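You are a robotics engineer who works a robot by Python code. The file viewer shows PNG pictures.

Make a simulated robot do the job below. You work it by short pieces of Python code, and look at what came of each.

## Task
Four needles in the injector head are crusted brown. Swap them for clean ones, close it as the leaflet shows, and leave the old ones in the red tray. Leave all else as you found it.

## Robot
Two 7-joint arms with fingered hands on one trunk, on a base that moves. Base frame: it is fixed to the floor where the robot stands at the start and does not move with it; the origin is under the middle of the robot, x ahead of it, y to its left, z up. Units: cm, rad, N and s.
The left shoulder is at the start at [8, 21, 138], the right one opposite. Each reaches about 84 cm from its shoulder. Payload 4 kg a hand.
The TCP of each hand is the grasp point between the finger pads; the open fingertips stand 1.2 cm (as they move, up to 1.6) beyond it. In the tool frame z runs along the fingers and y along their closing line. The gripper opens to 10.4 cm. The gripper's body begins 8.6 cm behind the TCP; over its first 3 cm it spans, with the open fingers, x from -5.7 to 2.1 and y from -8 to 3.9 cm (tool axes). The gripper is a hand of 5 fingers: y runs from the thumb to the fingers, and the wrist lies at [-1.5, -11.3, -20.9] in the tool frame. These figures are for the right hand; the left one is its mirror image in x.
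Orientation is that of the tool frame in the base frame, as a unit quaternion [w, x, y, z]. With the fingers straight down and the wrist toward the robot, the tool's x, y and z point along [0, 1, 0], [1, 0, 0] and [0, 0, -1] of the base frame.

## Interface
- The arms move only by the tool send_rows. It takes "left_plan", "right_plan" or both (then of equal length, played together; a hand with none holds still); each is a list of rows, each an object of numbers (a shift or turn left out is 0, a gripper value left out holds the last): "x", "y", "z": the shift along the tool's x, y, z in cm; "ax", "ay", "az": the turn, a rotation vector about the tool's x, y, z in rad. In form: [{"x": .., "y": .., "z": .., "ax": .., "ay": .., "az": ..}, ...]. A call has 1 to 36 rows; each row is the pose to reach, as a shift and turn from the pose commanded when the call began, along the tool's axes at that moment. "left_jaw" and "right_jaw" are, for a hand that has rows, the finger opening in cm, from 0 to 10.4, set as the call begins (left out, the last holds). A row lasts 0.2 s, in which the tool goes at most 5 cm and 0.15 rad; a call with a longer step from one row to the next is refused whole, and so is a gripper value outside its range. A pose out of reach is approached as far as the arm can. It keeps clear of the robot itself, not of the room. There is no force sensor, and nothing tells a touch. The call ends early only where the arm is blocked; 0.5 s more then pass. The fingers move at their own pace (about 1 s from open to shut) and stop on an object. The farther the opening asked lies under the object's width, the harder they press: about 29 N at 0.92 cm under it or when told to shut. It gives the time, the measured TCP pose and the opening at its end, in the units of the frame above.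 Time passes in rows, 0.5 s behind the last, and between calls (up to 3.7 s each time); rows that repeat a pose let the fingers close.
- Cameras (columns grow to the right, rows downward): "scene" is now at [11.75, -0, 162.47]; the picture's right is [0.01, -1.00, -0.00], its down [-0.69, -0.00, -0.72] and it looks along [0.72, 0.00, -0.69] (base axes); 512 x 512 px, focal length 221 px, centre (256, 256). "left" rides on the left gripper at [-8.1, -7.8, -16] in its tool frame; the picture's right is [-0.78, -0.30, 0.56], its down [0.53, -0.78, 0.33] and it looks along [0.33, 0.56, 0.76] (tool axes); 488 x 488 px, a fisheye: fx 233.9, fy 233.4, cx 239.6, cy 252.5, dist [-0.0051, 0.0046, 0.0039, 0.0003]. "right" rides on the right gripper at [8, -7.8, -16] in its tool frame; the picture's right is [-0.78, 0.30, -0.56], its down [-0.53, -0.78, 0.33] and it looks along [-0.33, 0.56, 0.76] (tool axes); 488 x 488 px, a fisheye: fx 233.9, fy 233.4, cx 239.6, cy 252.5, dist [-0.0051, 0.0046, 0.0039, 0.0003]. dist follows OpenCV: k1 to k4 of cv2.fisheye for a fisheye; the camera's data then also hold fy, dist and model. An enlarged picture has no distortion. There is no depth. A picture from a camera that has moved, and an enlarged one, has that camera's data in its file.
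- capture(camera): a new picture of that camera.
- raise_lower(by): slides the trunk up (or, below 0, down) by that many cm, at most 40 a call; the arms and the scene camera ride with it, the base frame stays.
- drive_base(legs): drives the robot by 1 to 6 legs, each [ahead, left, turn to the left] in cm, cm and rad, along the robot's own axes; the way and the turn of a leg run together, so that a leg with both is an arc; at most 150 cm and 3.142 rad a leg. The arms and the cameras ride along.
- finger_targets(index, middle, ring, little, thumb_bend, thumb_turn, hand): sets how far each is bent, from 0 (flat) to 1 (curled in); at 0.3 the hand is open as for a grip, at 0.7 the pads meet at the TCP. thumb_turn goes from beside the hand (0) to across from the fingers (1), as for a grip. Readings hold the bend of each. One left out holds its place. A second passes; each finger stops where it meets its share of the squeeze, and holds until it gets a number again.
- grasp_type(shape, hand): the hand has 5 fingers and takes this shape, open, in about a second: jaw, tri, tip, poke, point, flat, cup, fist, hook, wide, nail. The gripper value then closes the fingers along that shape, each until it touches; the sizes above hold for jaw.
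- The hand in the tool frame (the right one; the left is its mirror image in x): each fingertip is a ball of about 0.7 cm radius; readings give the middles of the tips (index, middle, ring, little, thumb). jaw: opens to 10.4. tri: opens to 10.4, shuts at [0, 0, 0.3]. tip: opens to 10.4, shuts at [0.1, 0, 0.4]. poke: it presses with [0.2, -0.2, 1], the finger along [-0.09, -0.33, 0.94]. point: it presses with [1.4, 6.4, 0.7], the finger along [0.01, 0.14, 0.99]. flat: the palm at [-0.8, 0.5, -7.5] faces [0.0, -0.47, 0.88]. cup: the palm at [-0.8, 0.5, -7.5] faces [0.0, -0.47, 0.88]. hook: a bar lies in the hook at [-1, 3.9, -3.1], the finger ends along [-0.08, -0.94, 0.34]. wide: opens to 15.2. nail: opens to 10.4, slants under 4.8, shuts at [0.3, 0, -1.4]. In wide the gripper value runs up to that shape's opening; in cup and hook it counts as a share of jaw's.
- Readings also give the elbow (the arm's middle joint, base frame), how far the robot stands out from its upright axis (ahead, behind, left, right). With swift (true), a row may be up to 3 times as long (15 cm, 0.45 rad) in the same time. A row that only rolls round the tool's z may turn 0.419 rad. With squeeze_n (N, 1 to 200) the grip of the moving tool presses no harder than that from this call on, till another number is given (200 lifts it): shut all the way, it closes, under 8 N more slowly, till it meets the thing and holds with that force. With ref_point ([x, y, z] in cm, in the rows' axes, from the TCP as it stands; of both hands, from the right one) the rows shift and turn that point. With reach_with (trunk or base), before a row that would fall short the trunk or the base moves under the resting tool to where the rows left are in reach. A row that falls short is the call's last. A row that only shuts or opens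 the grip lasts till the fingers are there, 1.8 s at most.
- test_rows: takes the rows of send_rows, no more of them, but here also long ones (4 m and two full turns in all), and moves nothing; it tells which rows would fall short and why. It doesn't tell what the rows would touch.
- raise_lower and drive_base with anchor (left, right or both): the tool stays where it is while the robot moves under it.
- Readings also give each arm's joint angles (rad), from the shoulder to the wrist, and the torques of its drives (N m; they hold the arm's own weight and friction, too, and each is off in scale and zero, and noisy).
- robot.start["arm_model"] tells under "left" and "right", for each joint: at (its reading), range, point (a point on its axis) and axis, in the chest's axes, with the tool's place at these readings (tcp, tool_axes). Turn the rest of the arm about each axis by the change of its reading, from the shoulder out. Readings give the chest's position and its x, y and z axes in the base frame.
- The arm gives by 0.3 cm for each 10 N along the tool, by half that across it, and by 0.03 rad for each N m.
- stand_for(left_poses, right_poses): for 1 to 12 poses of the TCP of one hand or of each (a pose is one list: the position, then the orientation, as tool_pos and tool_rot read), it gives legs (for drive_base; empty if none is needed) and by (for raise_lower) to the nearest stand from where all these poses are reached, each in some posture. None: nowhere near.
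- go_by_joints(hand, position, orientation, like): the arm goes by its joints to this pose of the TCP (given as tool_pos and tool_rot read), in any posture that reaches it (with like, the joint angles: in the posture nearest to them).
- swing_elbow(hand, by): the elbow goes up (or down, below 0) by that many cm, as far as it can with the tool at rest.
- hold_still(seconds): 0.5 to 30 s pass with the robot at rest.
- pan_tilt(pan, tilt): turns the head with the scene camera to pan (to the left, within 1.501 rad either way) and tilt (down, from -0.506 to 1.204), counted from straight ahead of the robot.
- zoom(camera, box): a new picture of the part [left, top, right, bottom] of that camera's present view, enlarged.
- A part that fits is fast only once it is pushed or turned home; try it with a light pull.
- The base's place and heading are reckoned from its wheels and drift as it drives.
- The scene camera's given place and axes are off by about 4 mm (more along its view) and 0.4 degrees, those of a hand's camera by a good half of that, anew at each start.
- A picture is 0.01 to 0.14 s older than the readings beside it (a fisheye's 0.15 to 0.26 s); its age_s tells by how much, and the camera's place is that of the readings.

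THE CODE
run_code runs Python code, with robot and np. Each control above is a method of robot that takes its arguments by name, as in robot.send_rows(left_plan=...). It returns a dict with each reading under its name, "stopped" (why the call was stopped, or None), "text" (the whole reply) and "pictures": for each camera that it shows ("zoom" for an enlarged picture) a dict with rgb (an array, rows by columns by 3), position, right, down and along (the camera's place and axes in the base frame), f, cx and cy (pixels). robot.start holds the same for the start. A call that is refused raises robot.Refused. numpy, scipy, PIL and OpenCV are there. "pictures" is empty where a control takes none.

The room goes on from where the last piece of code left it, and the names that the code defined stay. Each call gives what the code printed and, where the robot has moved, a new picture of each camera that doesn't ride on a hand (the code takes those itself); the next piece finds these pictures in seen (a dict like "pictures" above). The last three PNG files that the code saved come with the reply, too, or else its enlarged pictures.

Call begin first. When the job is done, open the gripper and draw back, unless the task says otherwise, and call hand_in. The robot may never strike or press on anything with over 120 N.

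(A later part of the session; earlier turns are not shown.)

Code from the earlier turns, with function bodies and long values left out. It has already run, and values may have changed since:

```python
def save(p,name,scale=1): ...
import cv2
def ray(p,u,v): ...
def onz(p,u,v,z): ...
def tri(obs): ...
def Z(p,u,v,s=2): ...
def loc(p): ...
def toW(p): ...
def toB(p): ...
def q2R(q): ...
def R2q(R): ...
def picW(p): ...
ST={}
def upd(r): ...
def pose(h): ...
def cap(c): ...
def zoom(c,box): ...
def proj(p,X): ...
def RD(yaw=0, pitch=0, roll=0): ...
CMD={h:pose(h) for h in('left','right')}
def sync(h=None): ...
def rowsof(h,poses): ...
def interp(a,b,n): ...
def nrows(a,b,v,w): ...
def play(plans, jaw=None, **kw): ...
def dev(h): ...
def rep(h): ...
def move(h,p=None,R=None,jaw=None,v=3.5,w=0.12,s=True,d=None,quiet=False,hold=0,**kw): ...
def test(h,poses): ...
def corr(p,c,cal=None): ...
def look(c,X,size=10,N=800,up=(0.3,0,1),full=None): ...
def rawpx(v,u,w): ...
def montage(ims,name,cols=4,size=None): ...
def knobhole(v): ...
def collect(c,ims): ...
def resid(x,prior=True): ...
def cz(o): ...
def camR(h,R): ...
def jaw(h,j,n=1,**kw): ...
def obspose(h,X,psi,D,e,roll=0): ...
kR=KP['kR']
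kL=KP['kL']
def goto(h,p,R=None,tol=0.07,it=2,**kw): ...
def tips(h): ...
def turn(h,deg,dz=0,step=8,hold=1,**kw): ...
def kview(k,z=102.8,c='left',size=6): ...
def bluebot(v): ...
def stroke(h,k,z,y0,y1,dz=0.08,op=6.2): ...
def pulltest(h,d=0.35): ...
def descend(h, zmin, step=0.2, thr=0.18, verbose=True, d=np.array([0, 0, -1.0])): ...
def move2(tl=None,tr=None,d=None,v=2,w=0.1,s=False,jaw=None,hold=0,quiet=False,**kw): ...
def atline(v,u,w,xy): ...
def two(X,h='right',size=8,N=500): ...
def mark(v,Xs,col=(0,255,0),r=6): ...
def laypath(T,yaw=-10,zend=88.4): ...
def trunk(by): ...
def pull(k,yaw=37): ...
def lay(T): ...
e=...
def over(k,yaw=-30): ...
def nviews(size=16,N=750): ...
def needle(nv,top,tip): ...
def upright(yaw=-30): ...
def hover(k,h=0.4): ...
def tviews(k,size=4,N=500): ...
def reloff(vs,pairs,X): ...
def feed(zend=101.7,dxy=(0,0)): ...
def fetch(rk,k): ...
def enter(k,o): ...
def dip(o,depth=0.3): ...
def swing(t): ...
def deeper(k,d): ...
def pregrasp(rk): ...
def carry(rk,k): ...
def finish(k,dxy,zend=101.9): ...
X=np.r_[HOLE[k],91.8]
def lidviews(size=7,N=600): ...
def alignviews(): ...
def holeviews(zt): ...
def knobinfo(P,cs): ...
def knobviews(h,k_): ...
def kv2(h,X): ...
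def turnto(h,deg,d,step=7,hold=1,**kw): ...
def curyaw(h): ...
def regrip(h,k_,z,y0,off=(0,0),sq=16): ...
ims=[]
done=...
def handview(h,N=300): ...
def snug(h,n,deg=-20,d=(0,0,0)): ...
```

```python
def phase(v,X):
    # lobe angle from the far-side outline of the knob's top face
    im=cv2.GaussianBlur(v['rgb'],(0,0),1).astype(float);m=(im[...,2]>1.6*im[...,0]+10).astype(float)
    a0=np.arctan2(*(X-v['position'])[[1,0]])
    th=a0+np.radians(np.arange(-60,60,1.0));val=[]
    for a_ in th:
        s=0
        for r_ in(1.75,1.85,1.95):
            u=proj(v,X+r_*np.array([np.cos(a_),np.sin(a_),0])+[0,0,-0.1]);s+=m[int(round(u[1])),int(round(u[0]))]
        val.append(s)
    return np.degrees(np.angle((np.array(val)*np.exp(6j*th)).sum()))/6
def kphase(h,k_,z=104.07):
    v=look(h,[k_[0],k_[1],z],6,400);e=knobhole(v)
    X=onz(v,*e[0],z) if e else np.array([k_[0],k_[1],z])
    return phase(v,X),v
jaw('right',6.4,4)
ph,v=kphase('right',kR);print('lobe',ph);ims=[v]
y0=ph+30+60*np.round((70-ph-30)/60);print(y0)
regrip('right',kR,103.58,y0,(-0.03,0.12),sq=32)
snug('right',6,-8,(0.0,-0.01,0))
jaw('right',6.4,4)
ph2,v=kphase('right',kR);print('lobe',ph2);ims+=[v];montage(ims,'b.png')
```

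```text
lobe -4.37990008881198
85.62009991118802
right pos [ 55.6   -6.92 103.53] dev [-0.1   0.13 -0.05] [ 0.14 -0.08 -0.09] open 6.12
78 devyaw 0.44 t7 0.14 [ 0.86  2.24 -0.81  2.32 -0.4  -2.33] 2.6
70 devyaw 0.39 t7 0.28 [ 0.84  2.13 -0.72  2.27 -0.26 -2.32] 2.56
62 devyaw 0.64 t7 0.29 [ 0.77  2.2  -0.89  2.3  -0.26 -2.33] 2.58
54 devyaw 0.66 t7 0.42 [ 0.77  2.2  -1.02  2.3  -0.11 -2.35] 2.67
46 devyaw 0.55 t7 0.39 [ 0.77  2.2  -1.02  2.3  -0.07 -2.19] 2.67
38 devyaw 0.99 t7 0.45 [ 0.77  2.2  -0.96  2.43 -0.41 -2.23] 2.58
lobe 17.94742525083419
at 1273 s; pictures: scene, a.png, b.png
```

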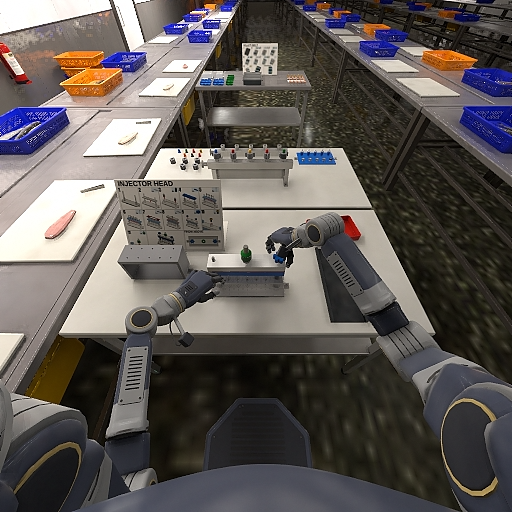

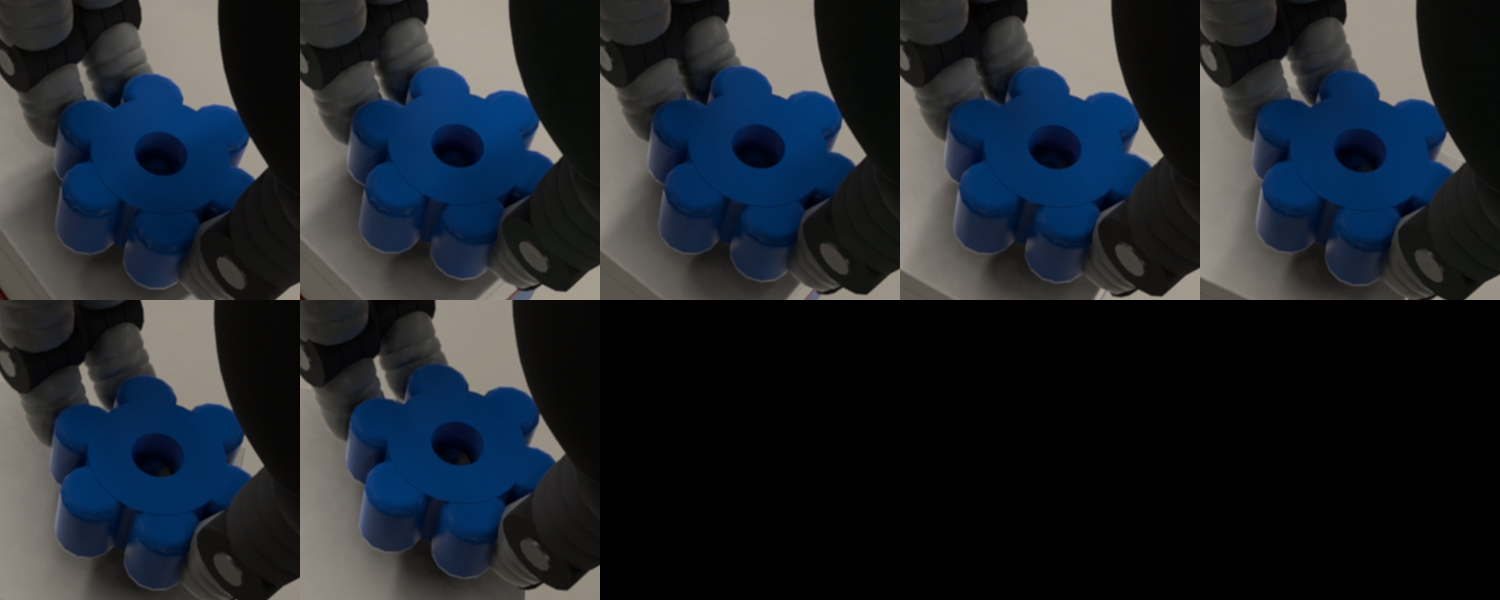

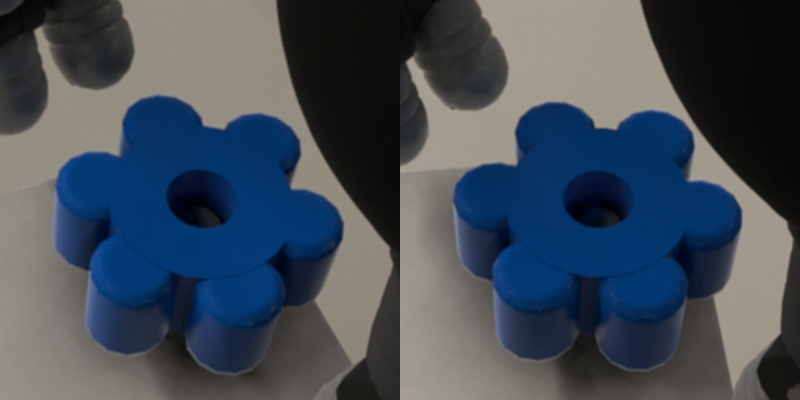

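```python
y0=ph2+30+60*np.round((70-ph2-30)/60);print(y0)
regrip('right',kR,103.58,y0,(-0.03,0.1),sq=32)
snug('right',4,-6,(0.0,-0.01,0))
jaw('right',6.4,4)
ph3,v=kphase('right',kR);print('lobe',ph3);save(kview(kR,102.8),'b.png')
```

```text
47.947425250834186
right pos [ 55.68  -7.12 103.59] dev [-0.02 -0.04  0.01] [-0.22  0.13 -0.22] open 6.19
42 devyaw 0.16 t7 0.16 [ 0.84  2.29 -0.95  2.39 -0.2  -2.18] 2.75
36 devyaw 0.48 t7 0.3 [ 0.84  2.14 -0.95  2.39 -0.52 -2.27] 2.71
30 devyaw -0.17 t7 0.4 [ 0.98  1.96 -0.95  1.61 -0.29 -2.03] 2.15
24 devyaw 0.48 t7 0.53 [ 1.03  1.87 -1.03  1.66 -0.53 -2.12] 2.0
lobe 17.507442949970116
at 1287 s; pictures: scene, a.png, b.png
```

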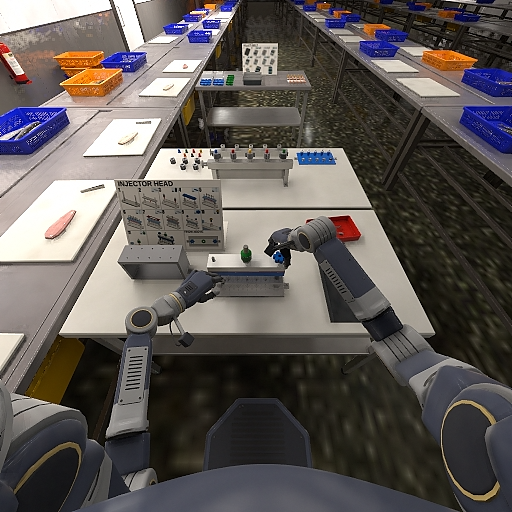

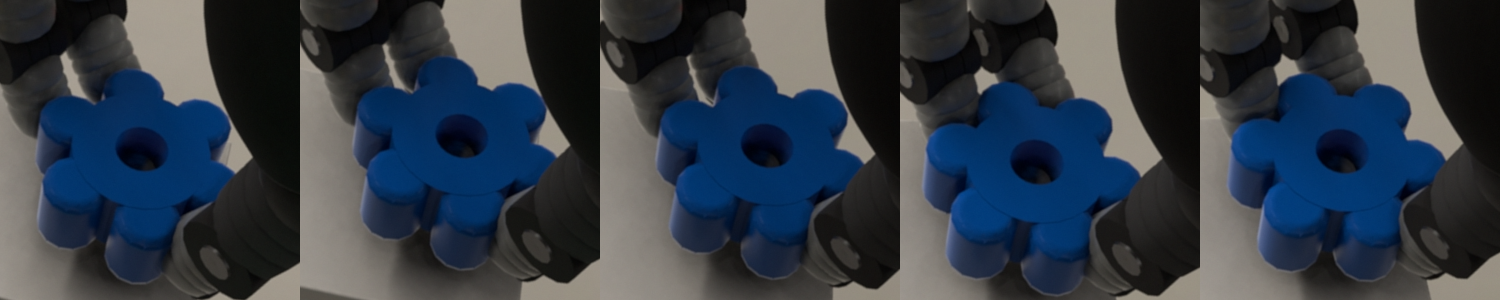

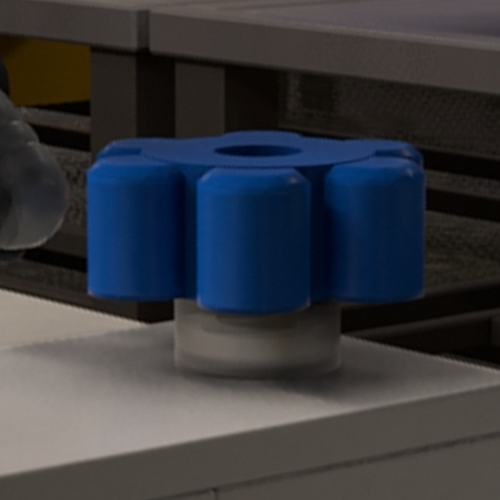

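```python
move('right',d=[0,0,7],v=2)
move('left',[44,22,106],RD(-20,25))
upd(robot.grasp_type(shape='tri',hand='left'));sync();jaw('left',5.6,4)
move('left',[46,35.4,97],RD(-10))
upd(robot.grasp_type(shape='tip',hand='right'));sync();jaw('right',2.0,2)
move('right',[45,-12,111],RD(35,25))
p,R=obspose('right',[55.7,14.9,104],40,36,8)
move('right',p,R);print(ST['right_joint angles'],toW(ST['right_elbow']))
KL,phL=knobinfo(np.array([45.96,35.39,87.65]),['left','scene','right'])
phL2,v=kphase('left',KL,KL[2]);print(phL2)
```

```text
right pos [ 55.79  -7.16 110.56] dev [ 0.09 -0.06  0.04] [0. 0. 0.] open 6.33
left pos [ 43.97  22.09 105.87] dev [-0.03  0.09 -0.13] [-0.01  0.22  0.09] open 2.17
left pos [46.07 35.37 96.68] dev [ 0.07 -0.03 -0.32] [-0.25  0.03  0.12] open 5.63
right pos [ 44.98 -12.14 111.16] dev [-0.02 -0.14  0.16] [-0.17  0.09  0.24] open 1.83
right pos [ 45.58  -4.05 100.94] dev [-0.1  -0.1   0.01] [-0.17  0.52 -0.01] open 1.83
[1.004, -0.318, -0.824, 1.763, 0.998, -0.923, -1.379] [  0.78 -12.45 109.83]
[45.8  35.44 87.71] [0.05, 0.07, 0.11] lobe at 5.083636684123804
5.242387400090428
at 1300 s; pictures: scene, a.png
```

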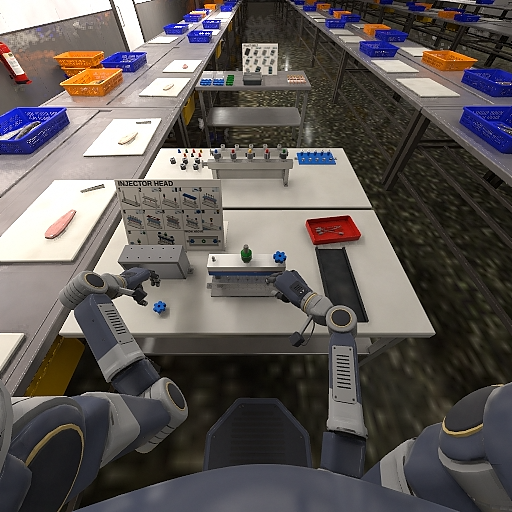

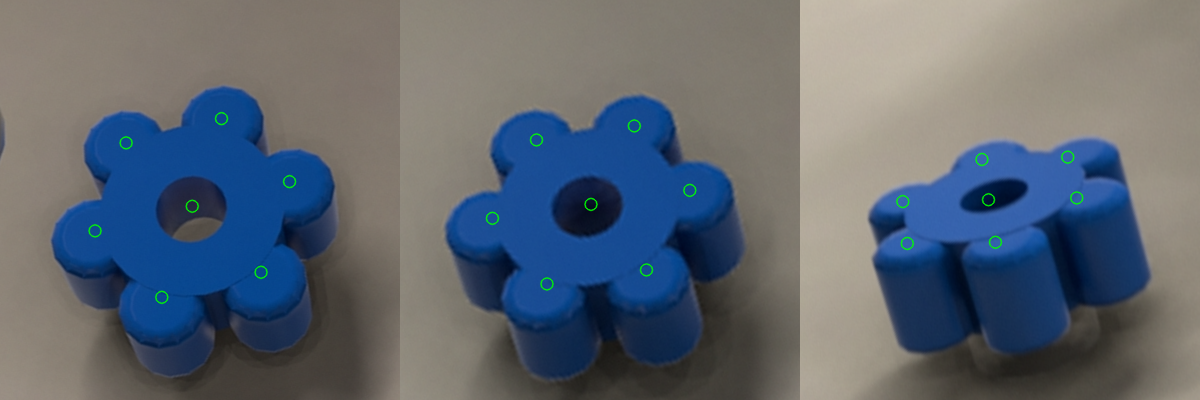

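```python
yw=phL-30
goto('left',[KL[0],KL[1],91],RD(yw),v=2,jaw=5.6)
goto('left',[KL[0],KL[1],87.3],RD(yw),v=1)
jaw('left',4.4,5);print(tips('left').ravel())
p,R=pose('left');v=look('left',KL,6,400);e=knobhole(v);X=onz(v,*e[0],87.65);print('knob in tool',R.T@(X-p))
montage(kv2('left',KL-[0,0,0.7]),'b.png')
```

```text
left pos [45.94 35.41 90.83] dev [ 0.13 -0.03 -0.17] [0.24 0.1  0.31] open 5.63
left pos [45.78 35.57 87.16] dev [-0.02  0.13 -0.14] [-0.1   0.24  0.17] open 5.63
[-0.79  2.91  0.43  0.77  2.83  0.41 -0.06 -3.05  0.26]
Traceback (most recent call last):
  File "code121", line 5, in <module>
    p,R=pose('left');v=look('left',KL,6,400);e=knobhole(v);X=onz(v,*e[0],87.65);print('knob in tool',R.T@(X-p))
                                                                    ~^^^
TypeError: 'NoneType' object is not subscriptable
at 1306 s; pictures: scene, 1804_zoom.png
```

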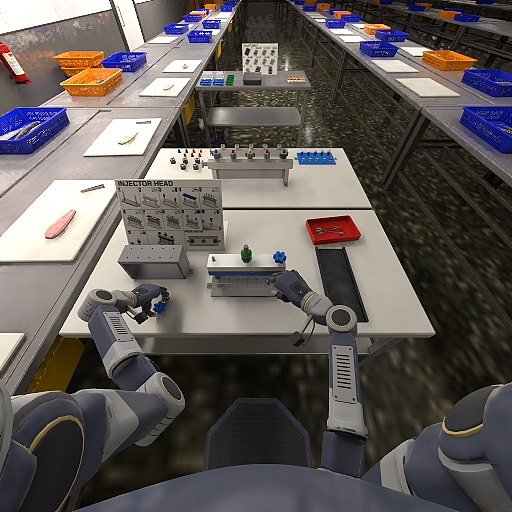

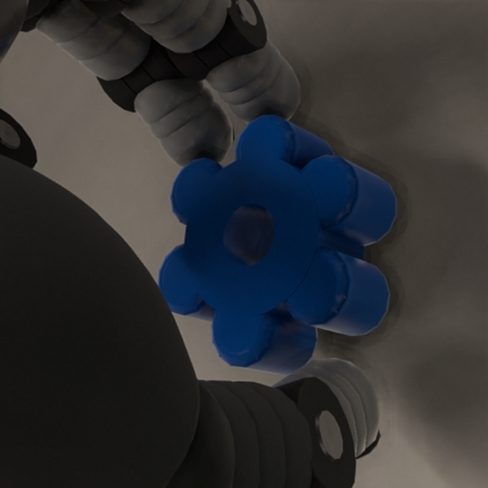

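```python
p,R=pose('left')
vs=[look('left',KL-[0,0,0.7],8,600),look('right',KL-[0,0,0.7],8,600,up=(0,0,1)),look('scene',KL-[0,0,0.7],8,600,up=(0,0,1))]
montage([cv2.convertScaleAbs(mark(v,[[p[0],p[1],87.65]]),alpha=1.6) for v in vs],'a.png')
```

```text
at 1306 s; pictures: a.png
```

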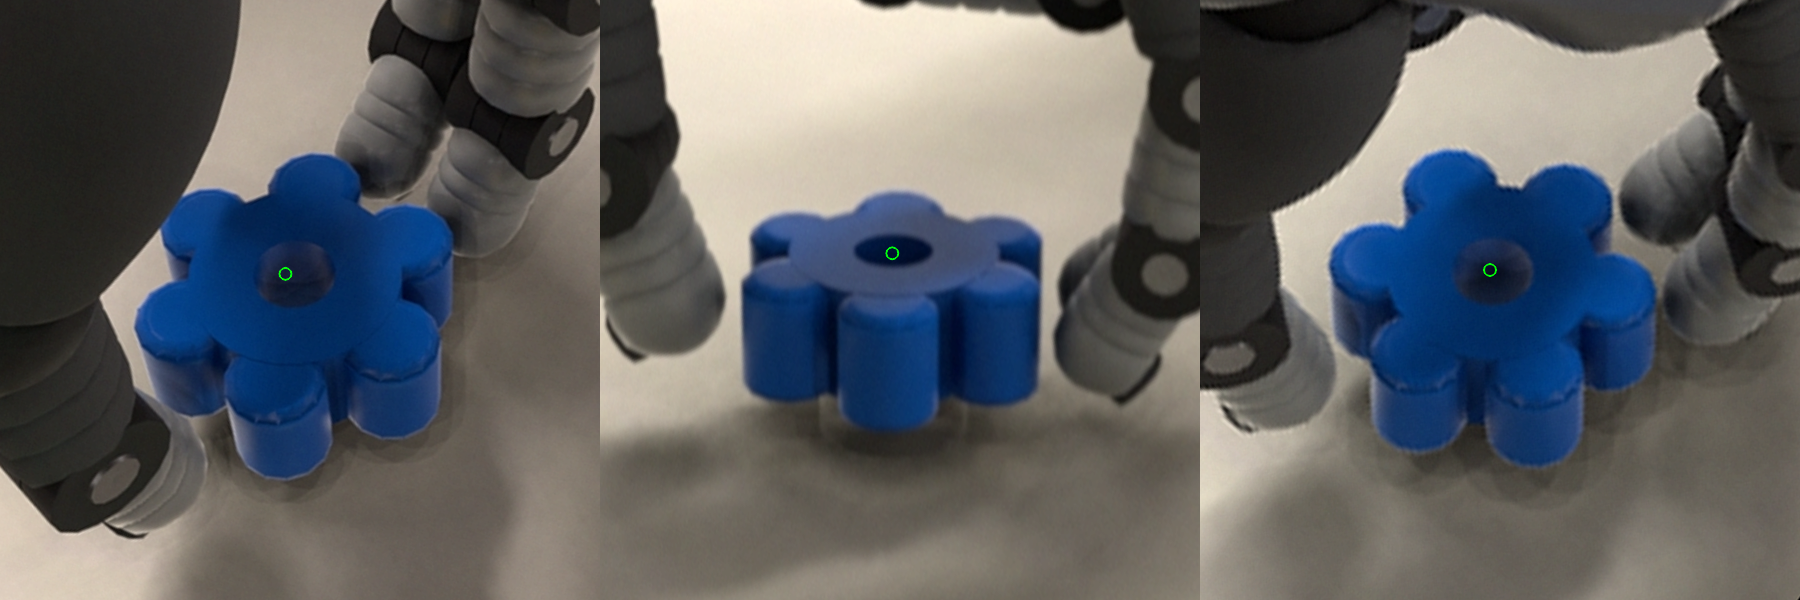

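```python
move('left',d=[0,-0.08,0],s=False,quiet=True)
jaw('left',2.6,8,squeeze_n=6);print(tips('left').ravel(),ST['left_opening'])
move('left',d=[0,0,1.5],s=False,v=0.4,hold=1);print(tips('left').ravel(),ST['left_opening'])
montage(kv2('left',KL+[0,0,0.8]),'b.png')
if ST['left_opening']>2.85:
    move('left',d=[0,0,8],s=False,v=1.5)
    move('left',[47,30,110],RD(-10),v=2.5);print(ST['left_opening'])
    move('left',[kL[0],kL[1],109.5],RD(60),v=2.5,w=0.1);print(ST['left_opening'])
    goto('left',[kL[0],kL[1],106.0],RD(60),v=1);print(tips('left').ravel())
    kv=knobviews('left',kL)
```

```text
[-0.9   2.37  0.41  0.74  2.38  0.4  -0.04 -2.45  0.37] 3.46
left pos [45.65 35.59 88.55] dev [-0.15  0.23 -0.25] [-0.1   0.24  0.17] open 3.46
[-0.9   2.37  0.41  0.74  2.38  0.4  -0.04 -2.45  0.37] 3.46
left pos [45.76 35.58 96.62] dev [-0.05  0.21 -0.18] [-0.01  0.16  0.17] open 3.46
left pos [ 46.98  29.96 109.84] dev [-0.02 -0.04 -0.16] [-0.03  0.16  0.01] open 3.13
3.13
left pos [ 55.89  14.85 109.55] dev [ 0.11 -0.02  0.05] [-0.    0.11  0.  ] open 3.17
3.17
left pos [ 55.64  14.9  106.02] dev [-0.14  0.03  0.02] [ 0.01 -0.46  0.42] open 3.17
[-0.76  2.29  0.43  0.74  2.38  0.4  -0.03 -2.49  0.36]
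at 1320 s; pictures: scene, b.png, a.png
```

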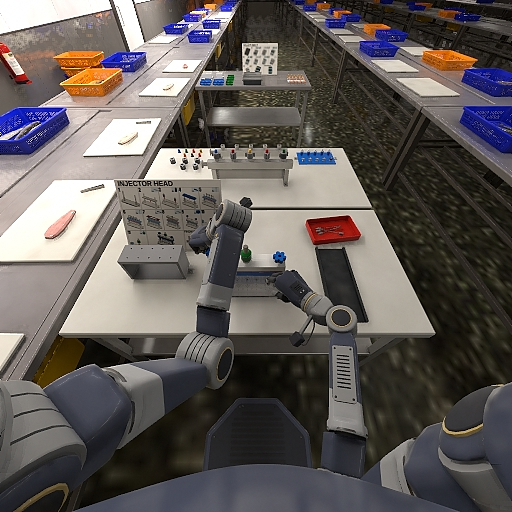

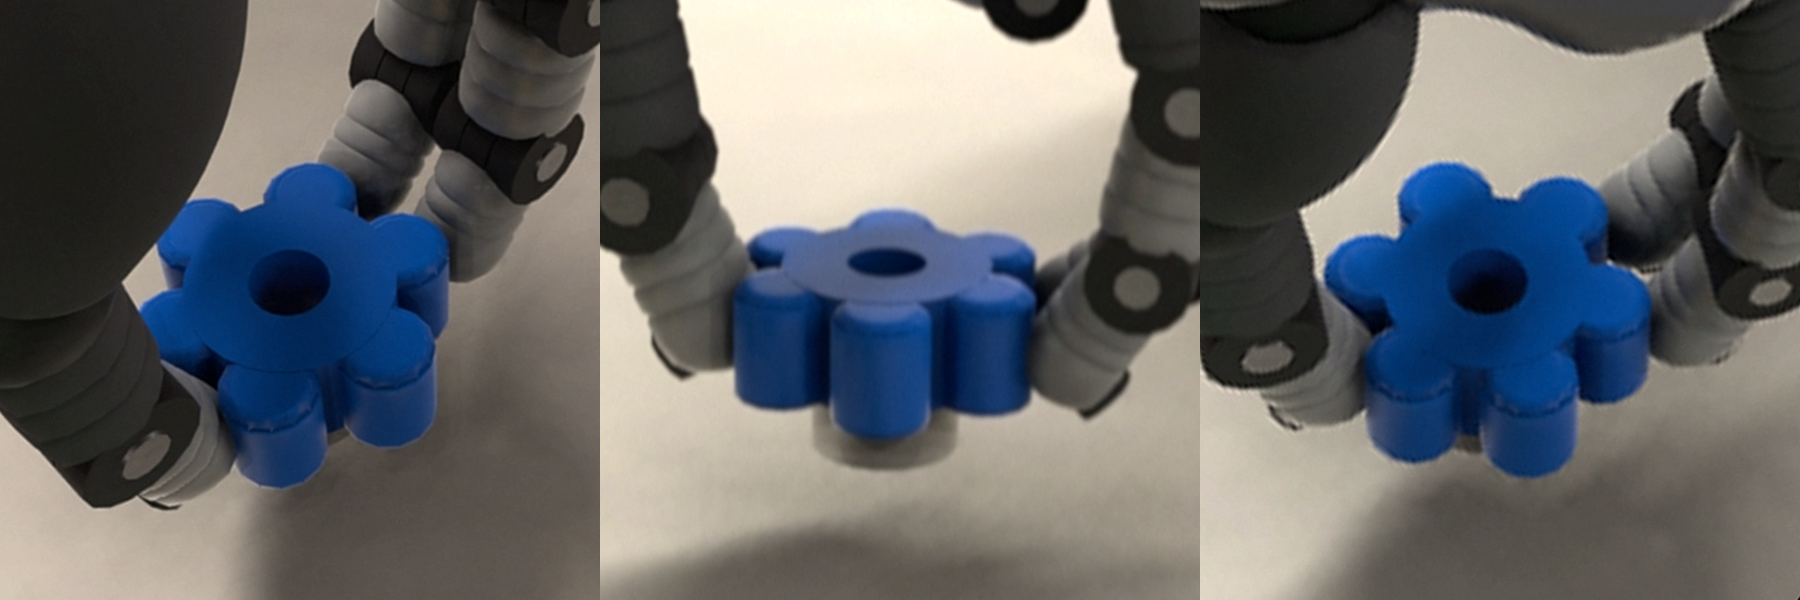

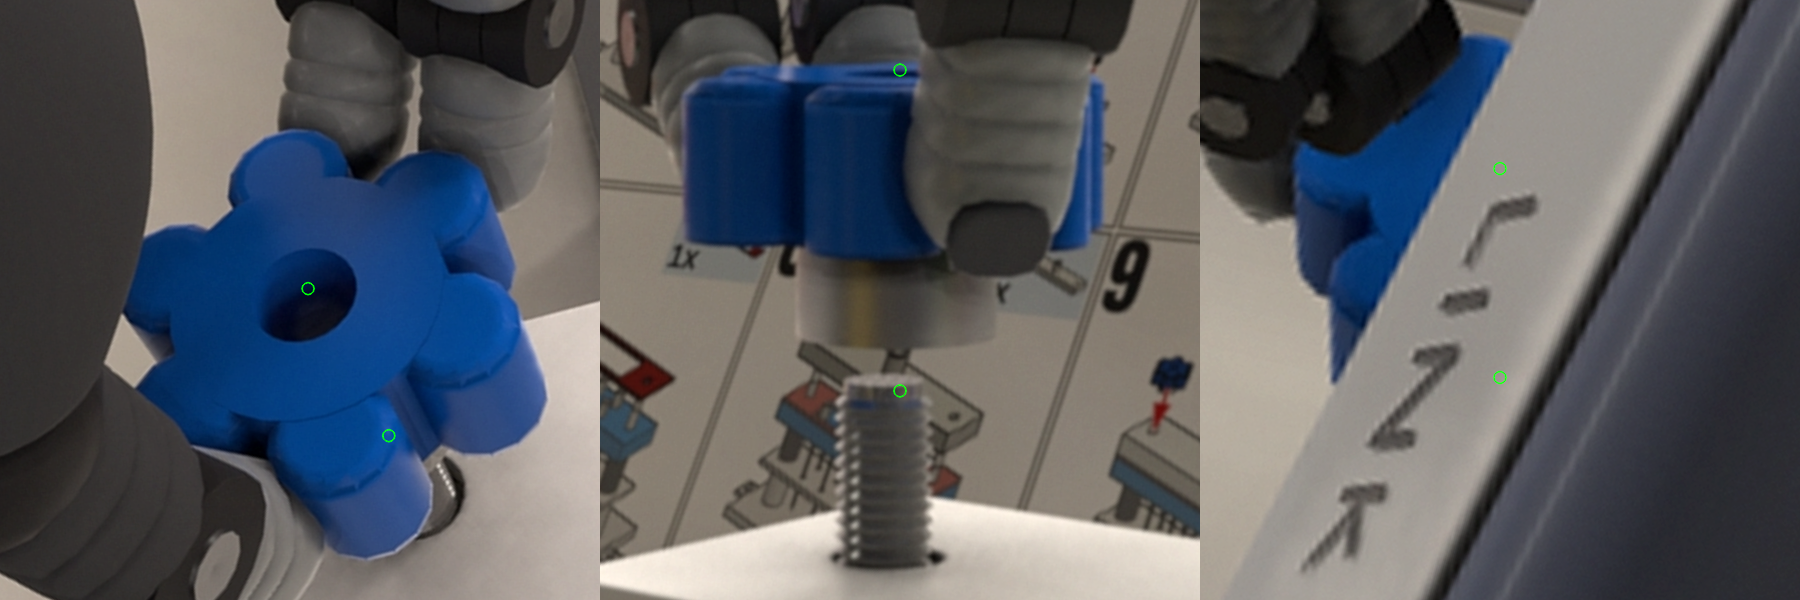

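```python
move('left',d=[0,0,0.6],s=False,quiet=True)
turn('left',-90,step=7);goto('left',[kL[0],kL[1],105.9],RD(-30),v=0.4)
kv=knobviews('left',kL)
```

```text
left pos [ 55.82  15.09 105.9 ] dev [ 0.04  0.22 -0.  ] [ 0.09 -0.24 -0.17] open 3.17
at 1326 s; pictures: scene, a.png
```

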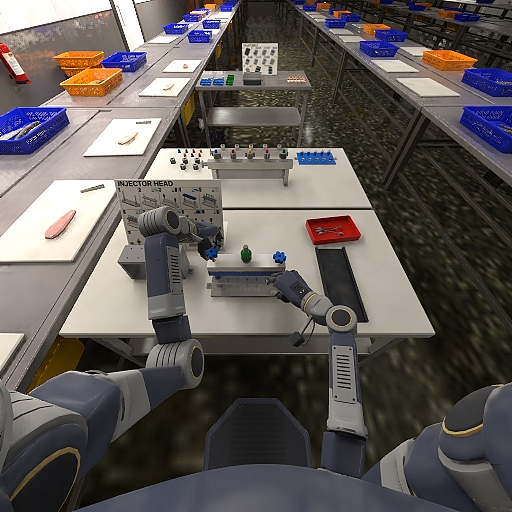

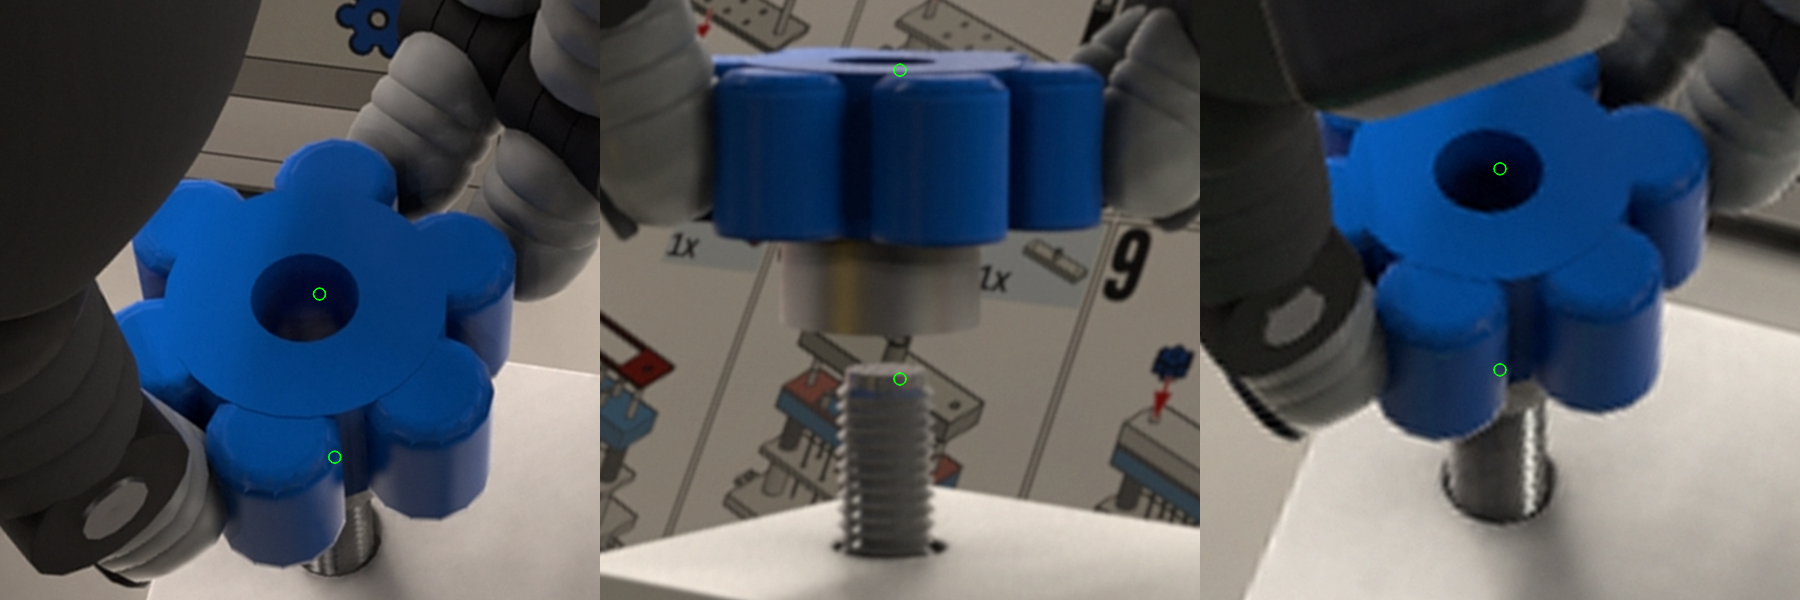

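```python
move('left',d=[0.0,-0.07,0],s=False,quiet=True)
print(descend('left',104.0,step=0.25,thr=0.24));print(tips('left').ravel());rep('left')
kv=knobviews('left',kL)
```

```text
[(105.65, 105.69, 0.04), (105.4, 105.56, 0.16), (105.15, 105.15, 0.0), (104.9, 105.0, 0.1), (104.65, 104.78, 0.13), (104.4, 104.62, 0.22), (104.15, 104.38, 0.23), (104.0, 104.34, 0.34)]
True
[-0.93  2.35  0.4   0.91  2.37  0.39  0.04 -2.61  0.27]
left pos [ 55.7   14.86 104.34] dev [-0.08  0.07  0.34] [ 0.17 -0.16 -0.05] open 3.3
at 1330 s; pictures: scene, a.png
```

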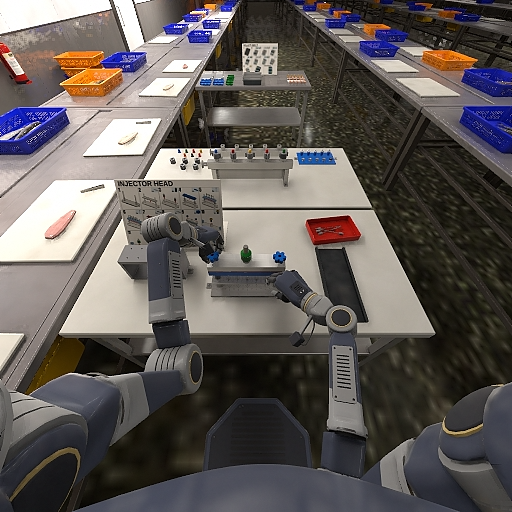

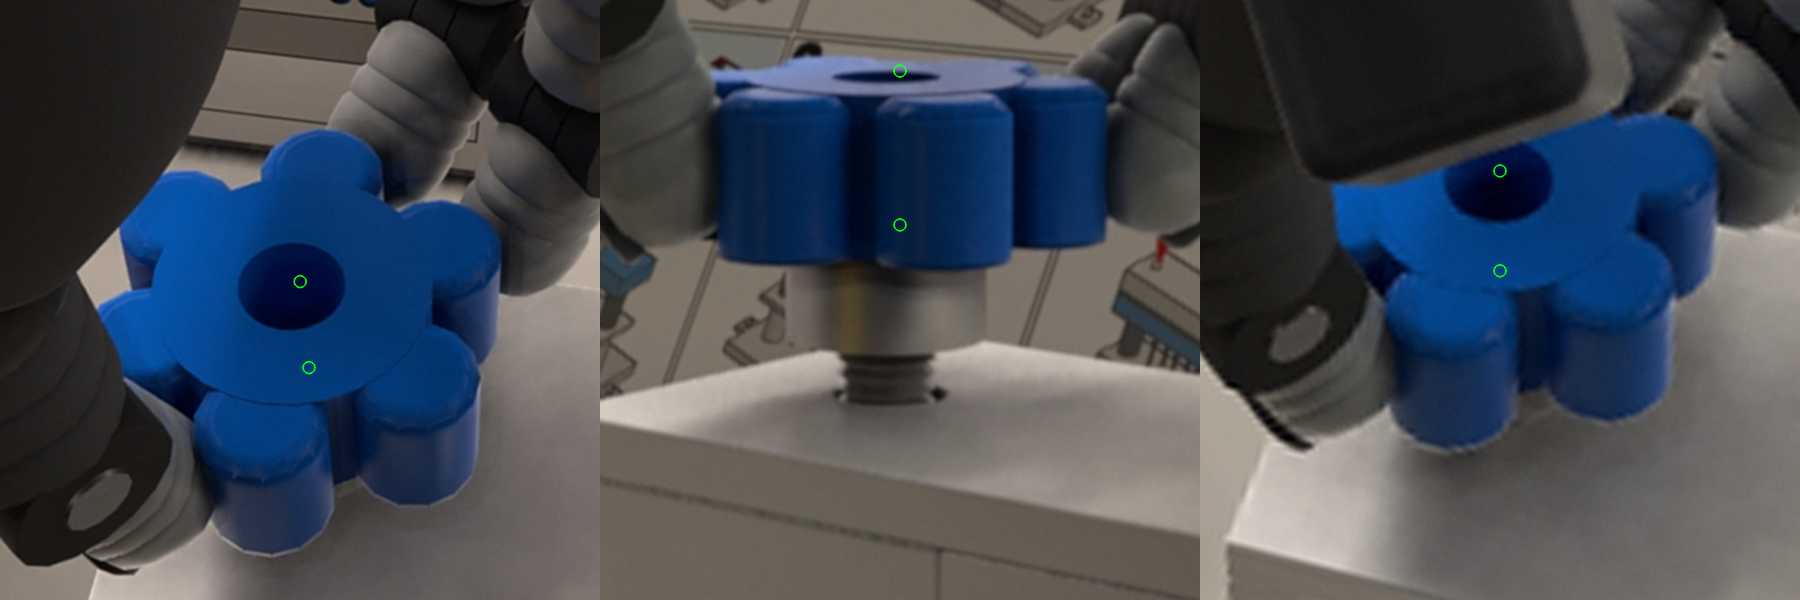

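```python
jaw('left',2.0,4,squeeze_n=14)
turnto('left',-90,[0,0,0.05]);rep('left')
move('left',d=[0,0,0.15],s=False,quiet=True)
pt=pulltest('left');print('pull',pt)
ims=[kview(kL,103.0,'right')];done=90
if pt<0.17:
    for i in range(7):
        z=103.6+0.6-0.15*done/360
        regrip('left',kL,z,60,(-0.08,0.1))
        r=turnto('left',-180,[0.0,-0.1,-0.08],step=7.5);done+=180;rep('left')
        ims.append(kview(kL,103.0,'right'));print(done,tips('left').ravel(),ST['left_joint torques'][-1])
        if r['stopped']: break
montage(ims,'a.png',4,375)
```

```text
left pos [ 55.63  14.8  104.19] dev [-0.15  0.    0.14] [-0.24  0.22  0.  ] open 3.19
pull 0.20999999999999375
at 1335 s; pictures: scene, a.png
```

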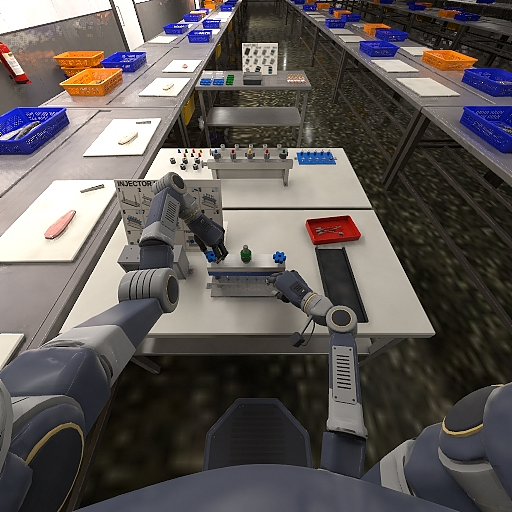

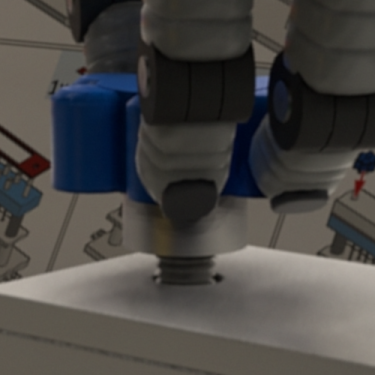

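```python
ims=[]
for i in range(2):
    z=103.6+0.6-0.15*done/360
    regrip('left',kL,z,60,(-0.08,0.1),sq=14)
    move('left',d=[0,0,-0.12],s=False,quiet=True)
    r=turnto('left',-180,[0.0,-0.1,-0.06],step=7.5);done+=180;rep('left')
    ims.append(kview(kL,103.0,'right'));print(done,tips('left').ravel(),ST['left_joint torques'][-1])
move('left',d=[0,0,0.45],s=False,hold=1);ims.append(kview(kL,103.0,'right'))
move('left',d=[0,0,-0.3],s=False)
montage(ims,'a.png',3)
```

```text
left pos [ 55.74  14.94 104.23] dev [ 0.03 -0.03  0.07] [ 0.22  0.24 -0.15] open 6.09
left pos [ 55.72  14.74 104.12] dev [ 0.02 -0.13  0.14] [-0.    0.11 -0.09] open 3.18
270 [-0.87  2.25  0.38  0.78  2.26  0.42 -0.07 -2.34  0.35] -0.04
left pos [ 55.78  15.01 104.17] dev [0.08 0.05 0.08] [-0.22 -0.24 -0.15] open 6.19
left pos [ 55.54  14.93 103.87] dev [-0.16  0.06 -0.04] [-0.57 -0.13 -0.51] open 3.17
450 [-0.88  2.21  0.37  0.9   2.39  0.41 -0.03 -2.29  0.31] -0.26
left pos [ 55.63  14.84 104.05] dev [-0.07 -0.02 -0.31] [-0.57 -0.02 -0.51] open 3.1
left pos [ 55.62  14.82 104.01] dev [-0.08 -0.04 -0.05] [-0.57 -0.25 -0.41] open 3.09
at 1370 s; pictures: scene, a.png
```

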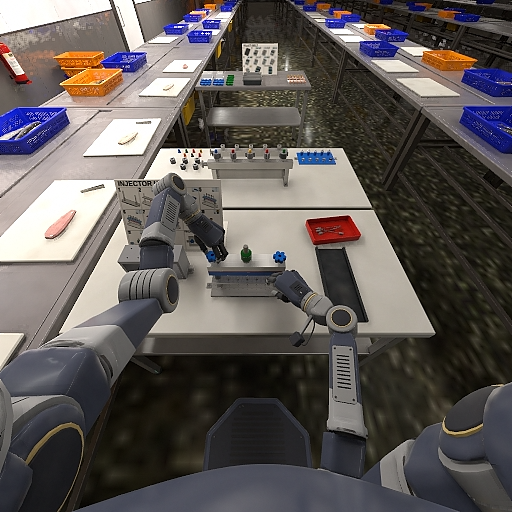

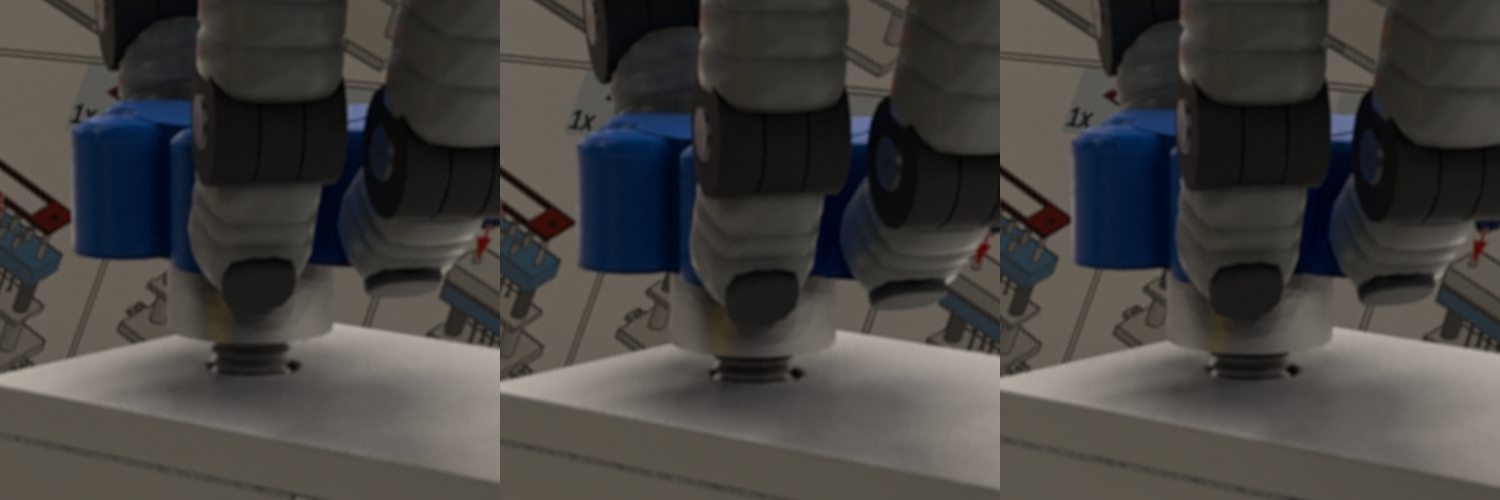

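```python
ims=[]
for i in range(5):
    z=103.6+0.6-0.15*done/360
    regrip('left',kL,z,60,(-0.08,0.1))
    r=turnto('left',-180,[0.0,-0.1,-0.08],step=7.5);done+=180;rep('left')
    ims.append(kview(kL,103.0,'right'));print(done,tips('left').ravel(),ST['left_joint torques'][-1])
    if r['stopped']: break
montage(ims,'a.png',5,330)
```

```text
left pos [ 55.77  14.81 104.03] dev [ 0.07 -0.15  0.02] [ 0.22  0.24 -0.25] open 6.08
left pos [ 55.54  14.77 103.81] dev [-0.16 -0.09 -0.12] [-0.35  0.1  -0.25] open 3.01
630 [-0.78  2.27  0.39  0.89  2.28  0.54 -0.01 -2.3   0.23] -0.2
left pos [ 55.82  14.88 103.94] dev [ 0.12 -0.08  0.  ] [ 0.34  0.12 -0.35] open 6.27
left pos [ 55.48  14.87 103.84] dev [-0.22  0.01 -0.02] [-0.12  0.23 -0.25] open 2.79
810 [-1.    2.34  0.51  0.82  2.14  0.34 -0.18 -2.32  0.34] -0.34
left pos [ 55.61  14.96 103.76] dev [-0.09 -0.01 -0.1 ] [-0.22 -0.24 -0.09] open 6.14
left pos [ 55.56  15.04 103.86] dev [-0.14  0.17  0.08] [-0.48  0.56  0.26] open 3.11
990 [-0.84  2.4   0.39  0.89  2.29  0.44 -0.03 -2.32  0.24] -0.16
left pos [ 55.79  14.98 103.66] dev [ 0.09  0.01 -0.13] [ 0.35 -0.22 -0.15] open 6.2
left pos [ 55.47  14.9  103.64] dev [-0.23  0.03 -0.07] [ 0.1   0.35 -0.15] open 3.23
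1170 [-0.87  2.43  0.33  0.91  2.32  0.43 -0.03 -2.21  0.26] -0.15
left pos [ 55.94  14.92 103.6 ] dev [ 0.24 -0.05 -0.11] [ 0.12 -0.11  0.16] open 6.2
left pos [ 55.45  15.05 103.66] dev [-0.25  0.18  0.03] [-0.24  0.22 -0.15] open 3.09
1350 [-1.    2.48  0.36  0.8   2.45  0.43  0.05 -2.12  0.31] -0.38
at 1455 s; pictures: scene, a.png
```

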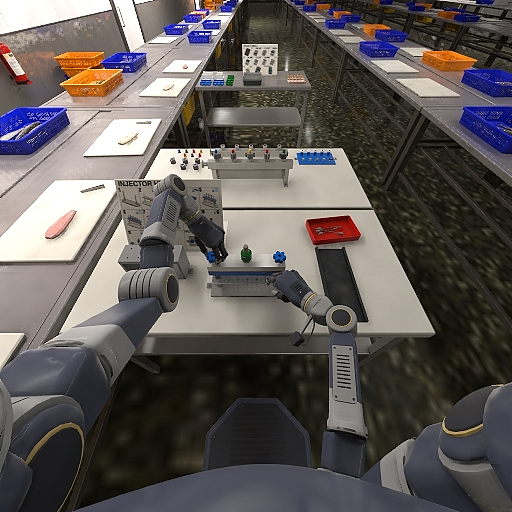

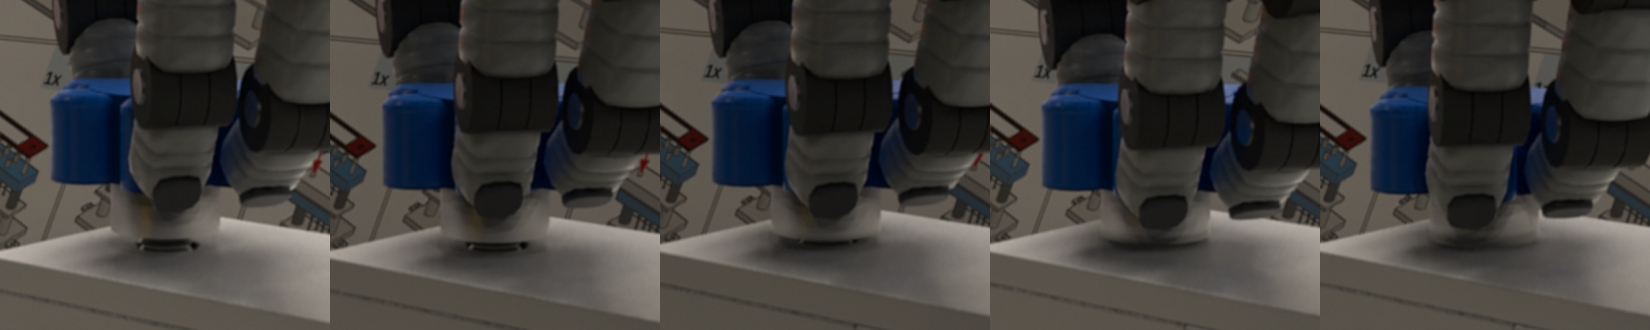

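```python
print(pose('left') if True else None)
```

```text
(array([ 55.45,  15.05, 103.66]), array([[ 0.86, -0.5 , -0.  ],
       [-0.5 , -0.86, -0.  ],
       [-0.  ,  0.01, -1.  ]]))
at 1455 s; pictures: none, as the robot has not moved
```

```python
jaw('left',6.4,4)
ph,v=kphase('left',kL);print('phase',ph)
v2=kview(kL,c='right',size=7)
montage([v,v2],'a.png',2)
print(curyaw('left'))
```

```text
phase -26.471268107570555
Traceback (most recent call last):
  File "code130", line 4, in <module>
    montage([v,v2],'a.png',2)
    ~~~~~~~^^^^^^^^^^^^^^^^^^
  File "code11", line 34, in montage
    for i,im in enumerate(ims): M[i//cols*h:i//cols*h+h,i%cols*w:i%cols*w+w]=im
                                ~^^^^^^^^^^^^^^^^^^^^^^^^^^^^^^^^^^^^^^^^^^^
ValueError: could not broadcast input array from shape (500,500,3) into shape (400,400,3)
at 1457 s; pictures: scene, 1947_zoom.png, 1949_zoom.png
```

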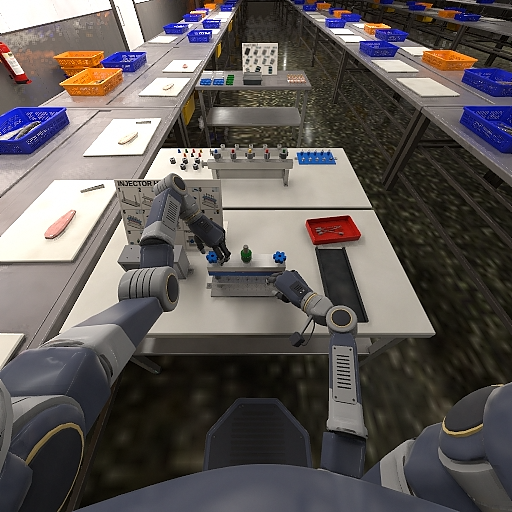

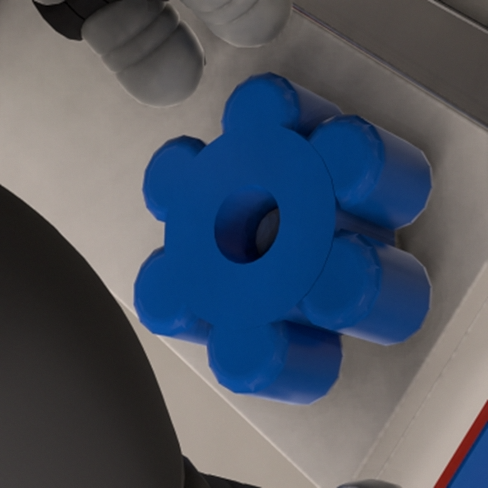

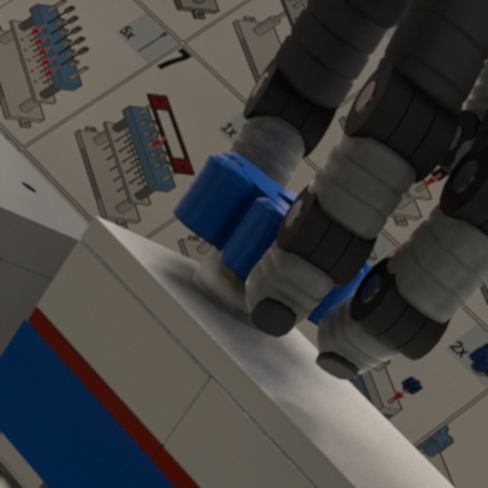

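```python
regrip('left',kL,103.58,3.5,(-0.08,0.1),sq=20)
print(ST['left_opening'],tips('left'))
snug('left',9,-12,(0,-0.01,0))
```

```text
left pos [ 55.54  14.96 103.68] dev [-0.16 -0.    0.1 ] [ 0.46 -0.1   0.26] open 6.2
3.13 [[-0.95  2.34  0.36]
 [ 0.82  2.33  0.33]
 [-0.14 -2.22  0.35]]
-8 devyaw 0.36 t7 -0.08 [-0.95  2.34  0.82  2.33  0.08 -2.18] 3.12
-20 devyaw 0.32 t7 -0.05 [-0.95  2.34  0.82  2.33  0.08 -2.18] 3.12
-32 devyaw 0.08 t7 -0.06 [-0.95  2.34  0.82  2.33  0.08 -2.18] 3.12
-44 devyaw 0.36 t7 0.02 [-0.95  2.34  0.82  2.33  0.08 -2.18] 3.05
-56 devyaw 0.3 t7 -0.04 [-0.95  2.08  0.91  2.02 -0.02 -1.82] 2.67
-68 devyaw 0.25 t7 -0.06 [-0.95  2.08  0.82  2.08 -0.02 -1.82] 2.5
-80 devyaw 0.08 t7 -0.09 [-0.82  2.1   0.95  2.05 -0.02 -1.82] 2.53
-92 devyaw 0.21 t7 -0.05 [-0.95  2.02  0.95  2.05  0.01 -1.89] 2.71
-104 devyaw 0.05 t7 -0.13 [-0.78  2.12  0.95  2.05  0.01 -1.89] 2.5
at 1476 s; pictures: scene, a.png
```

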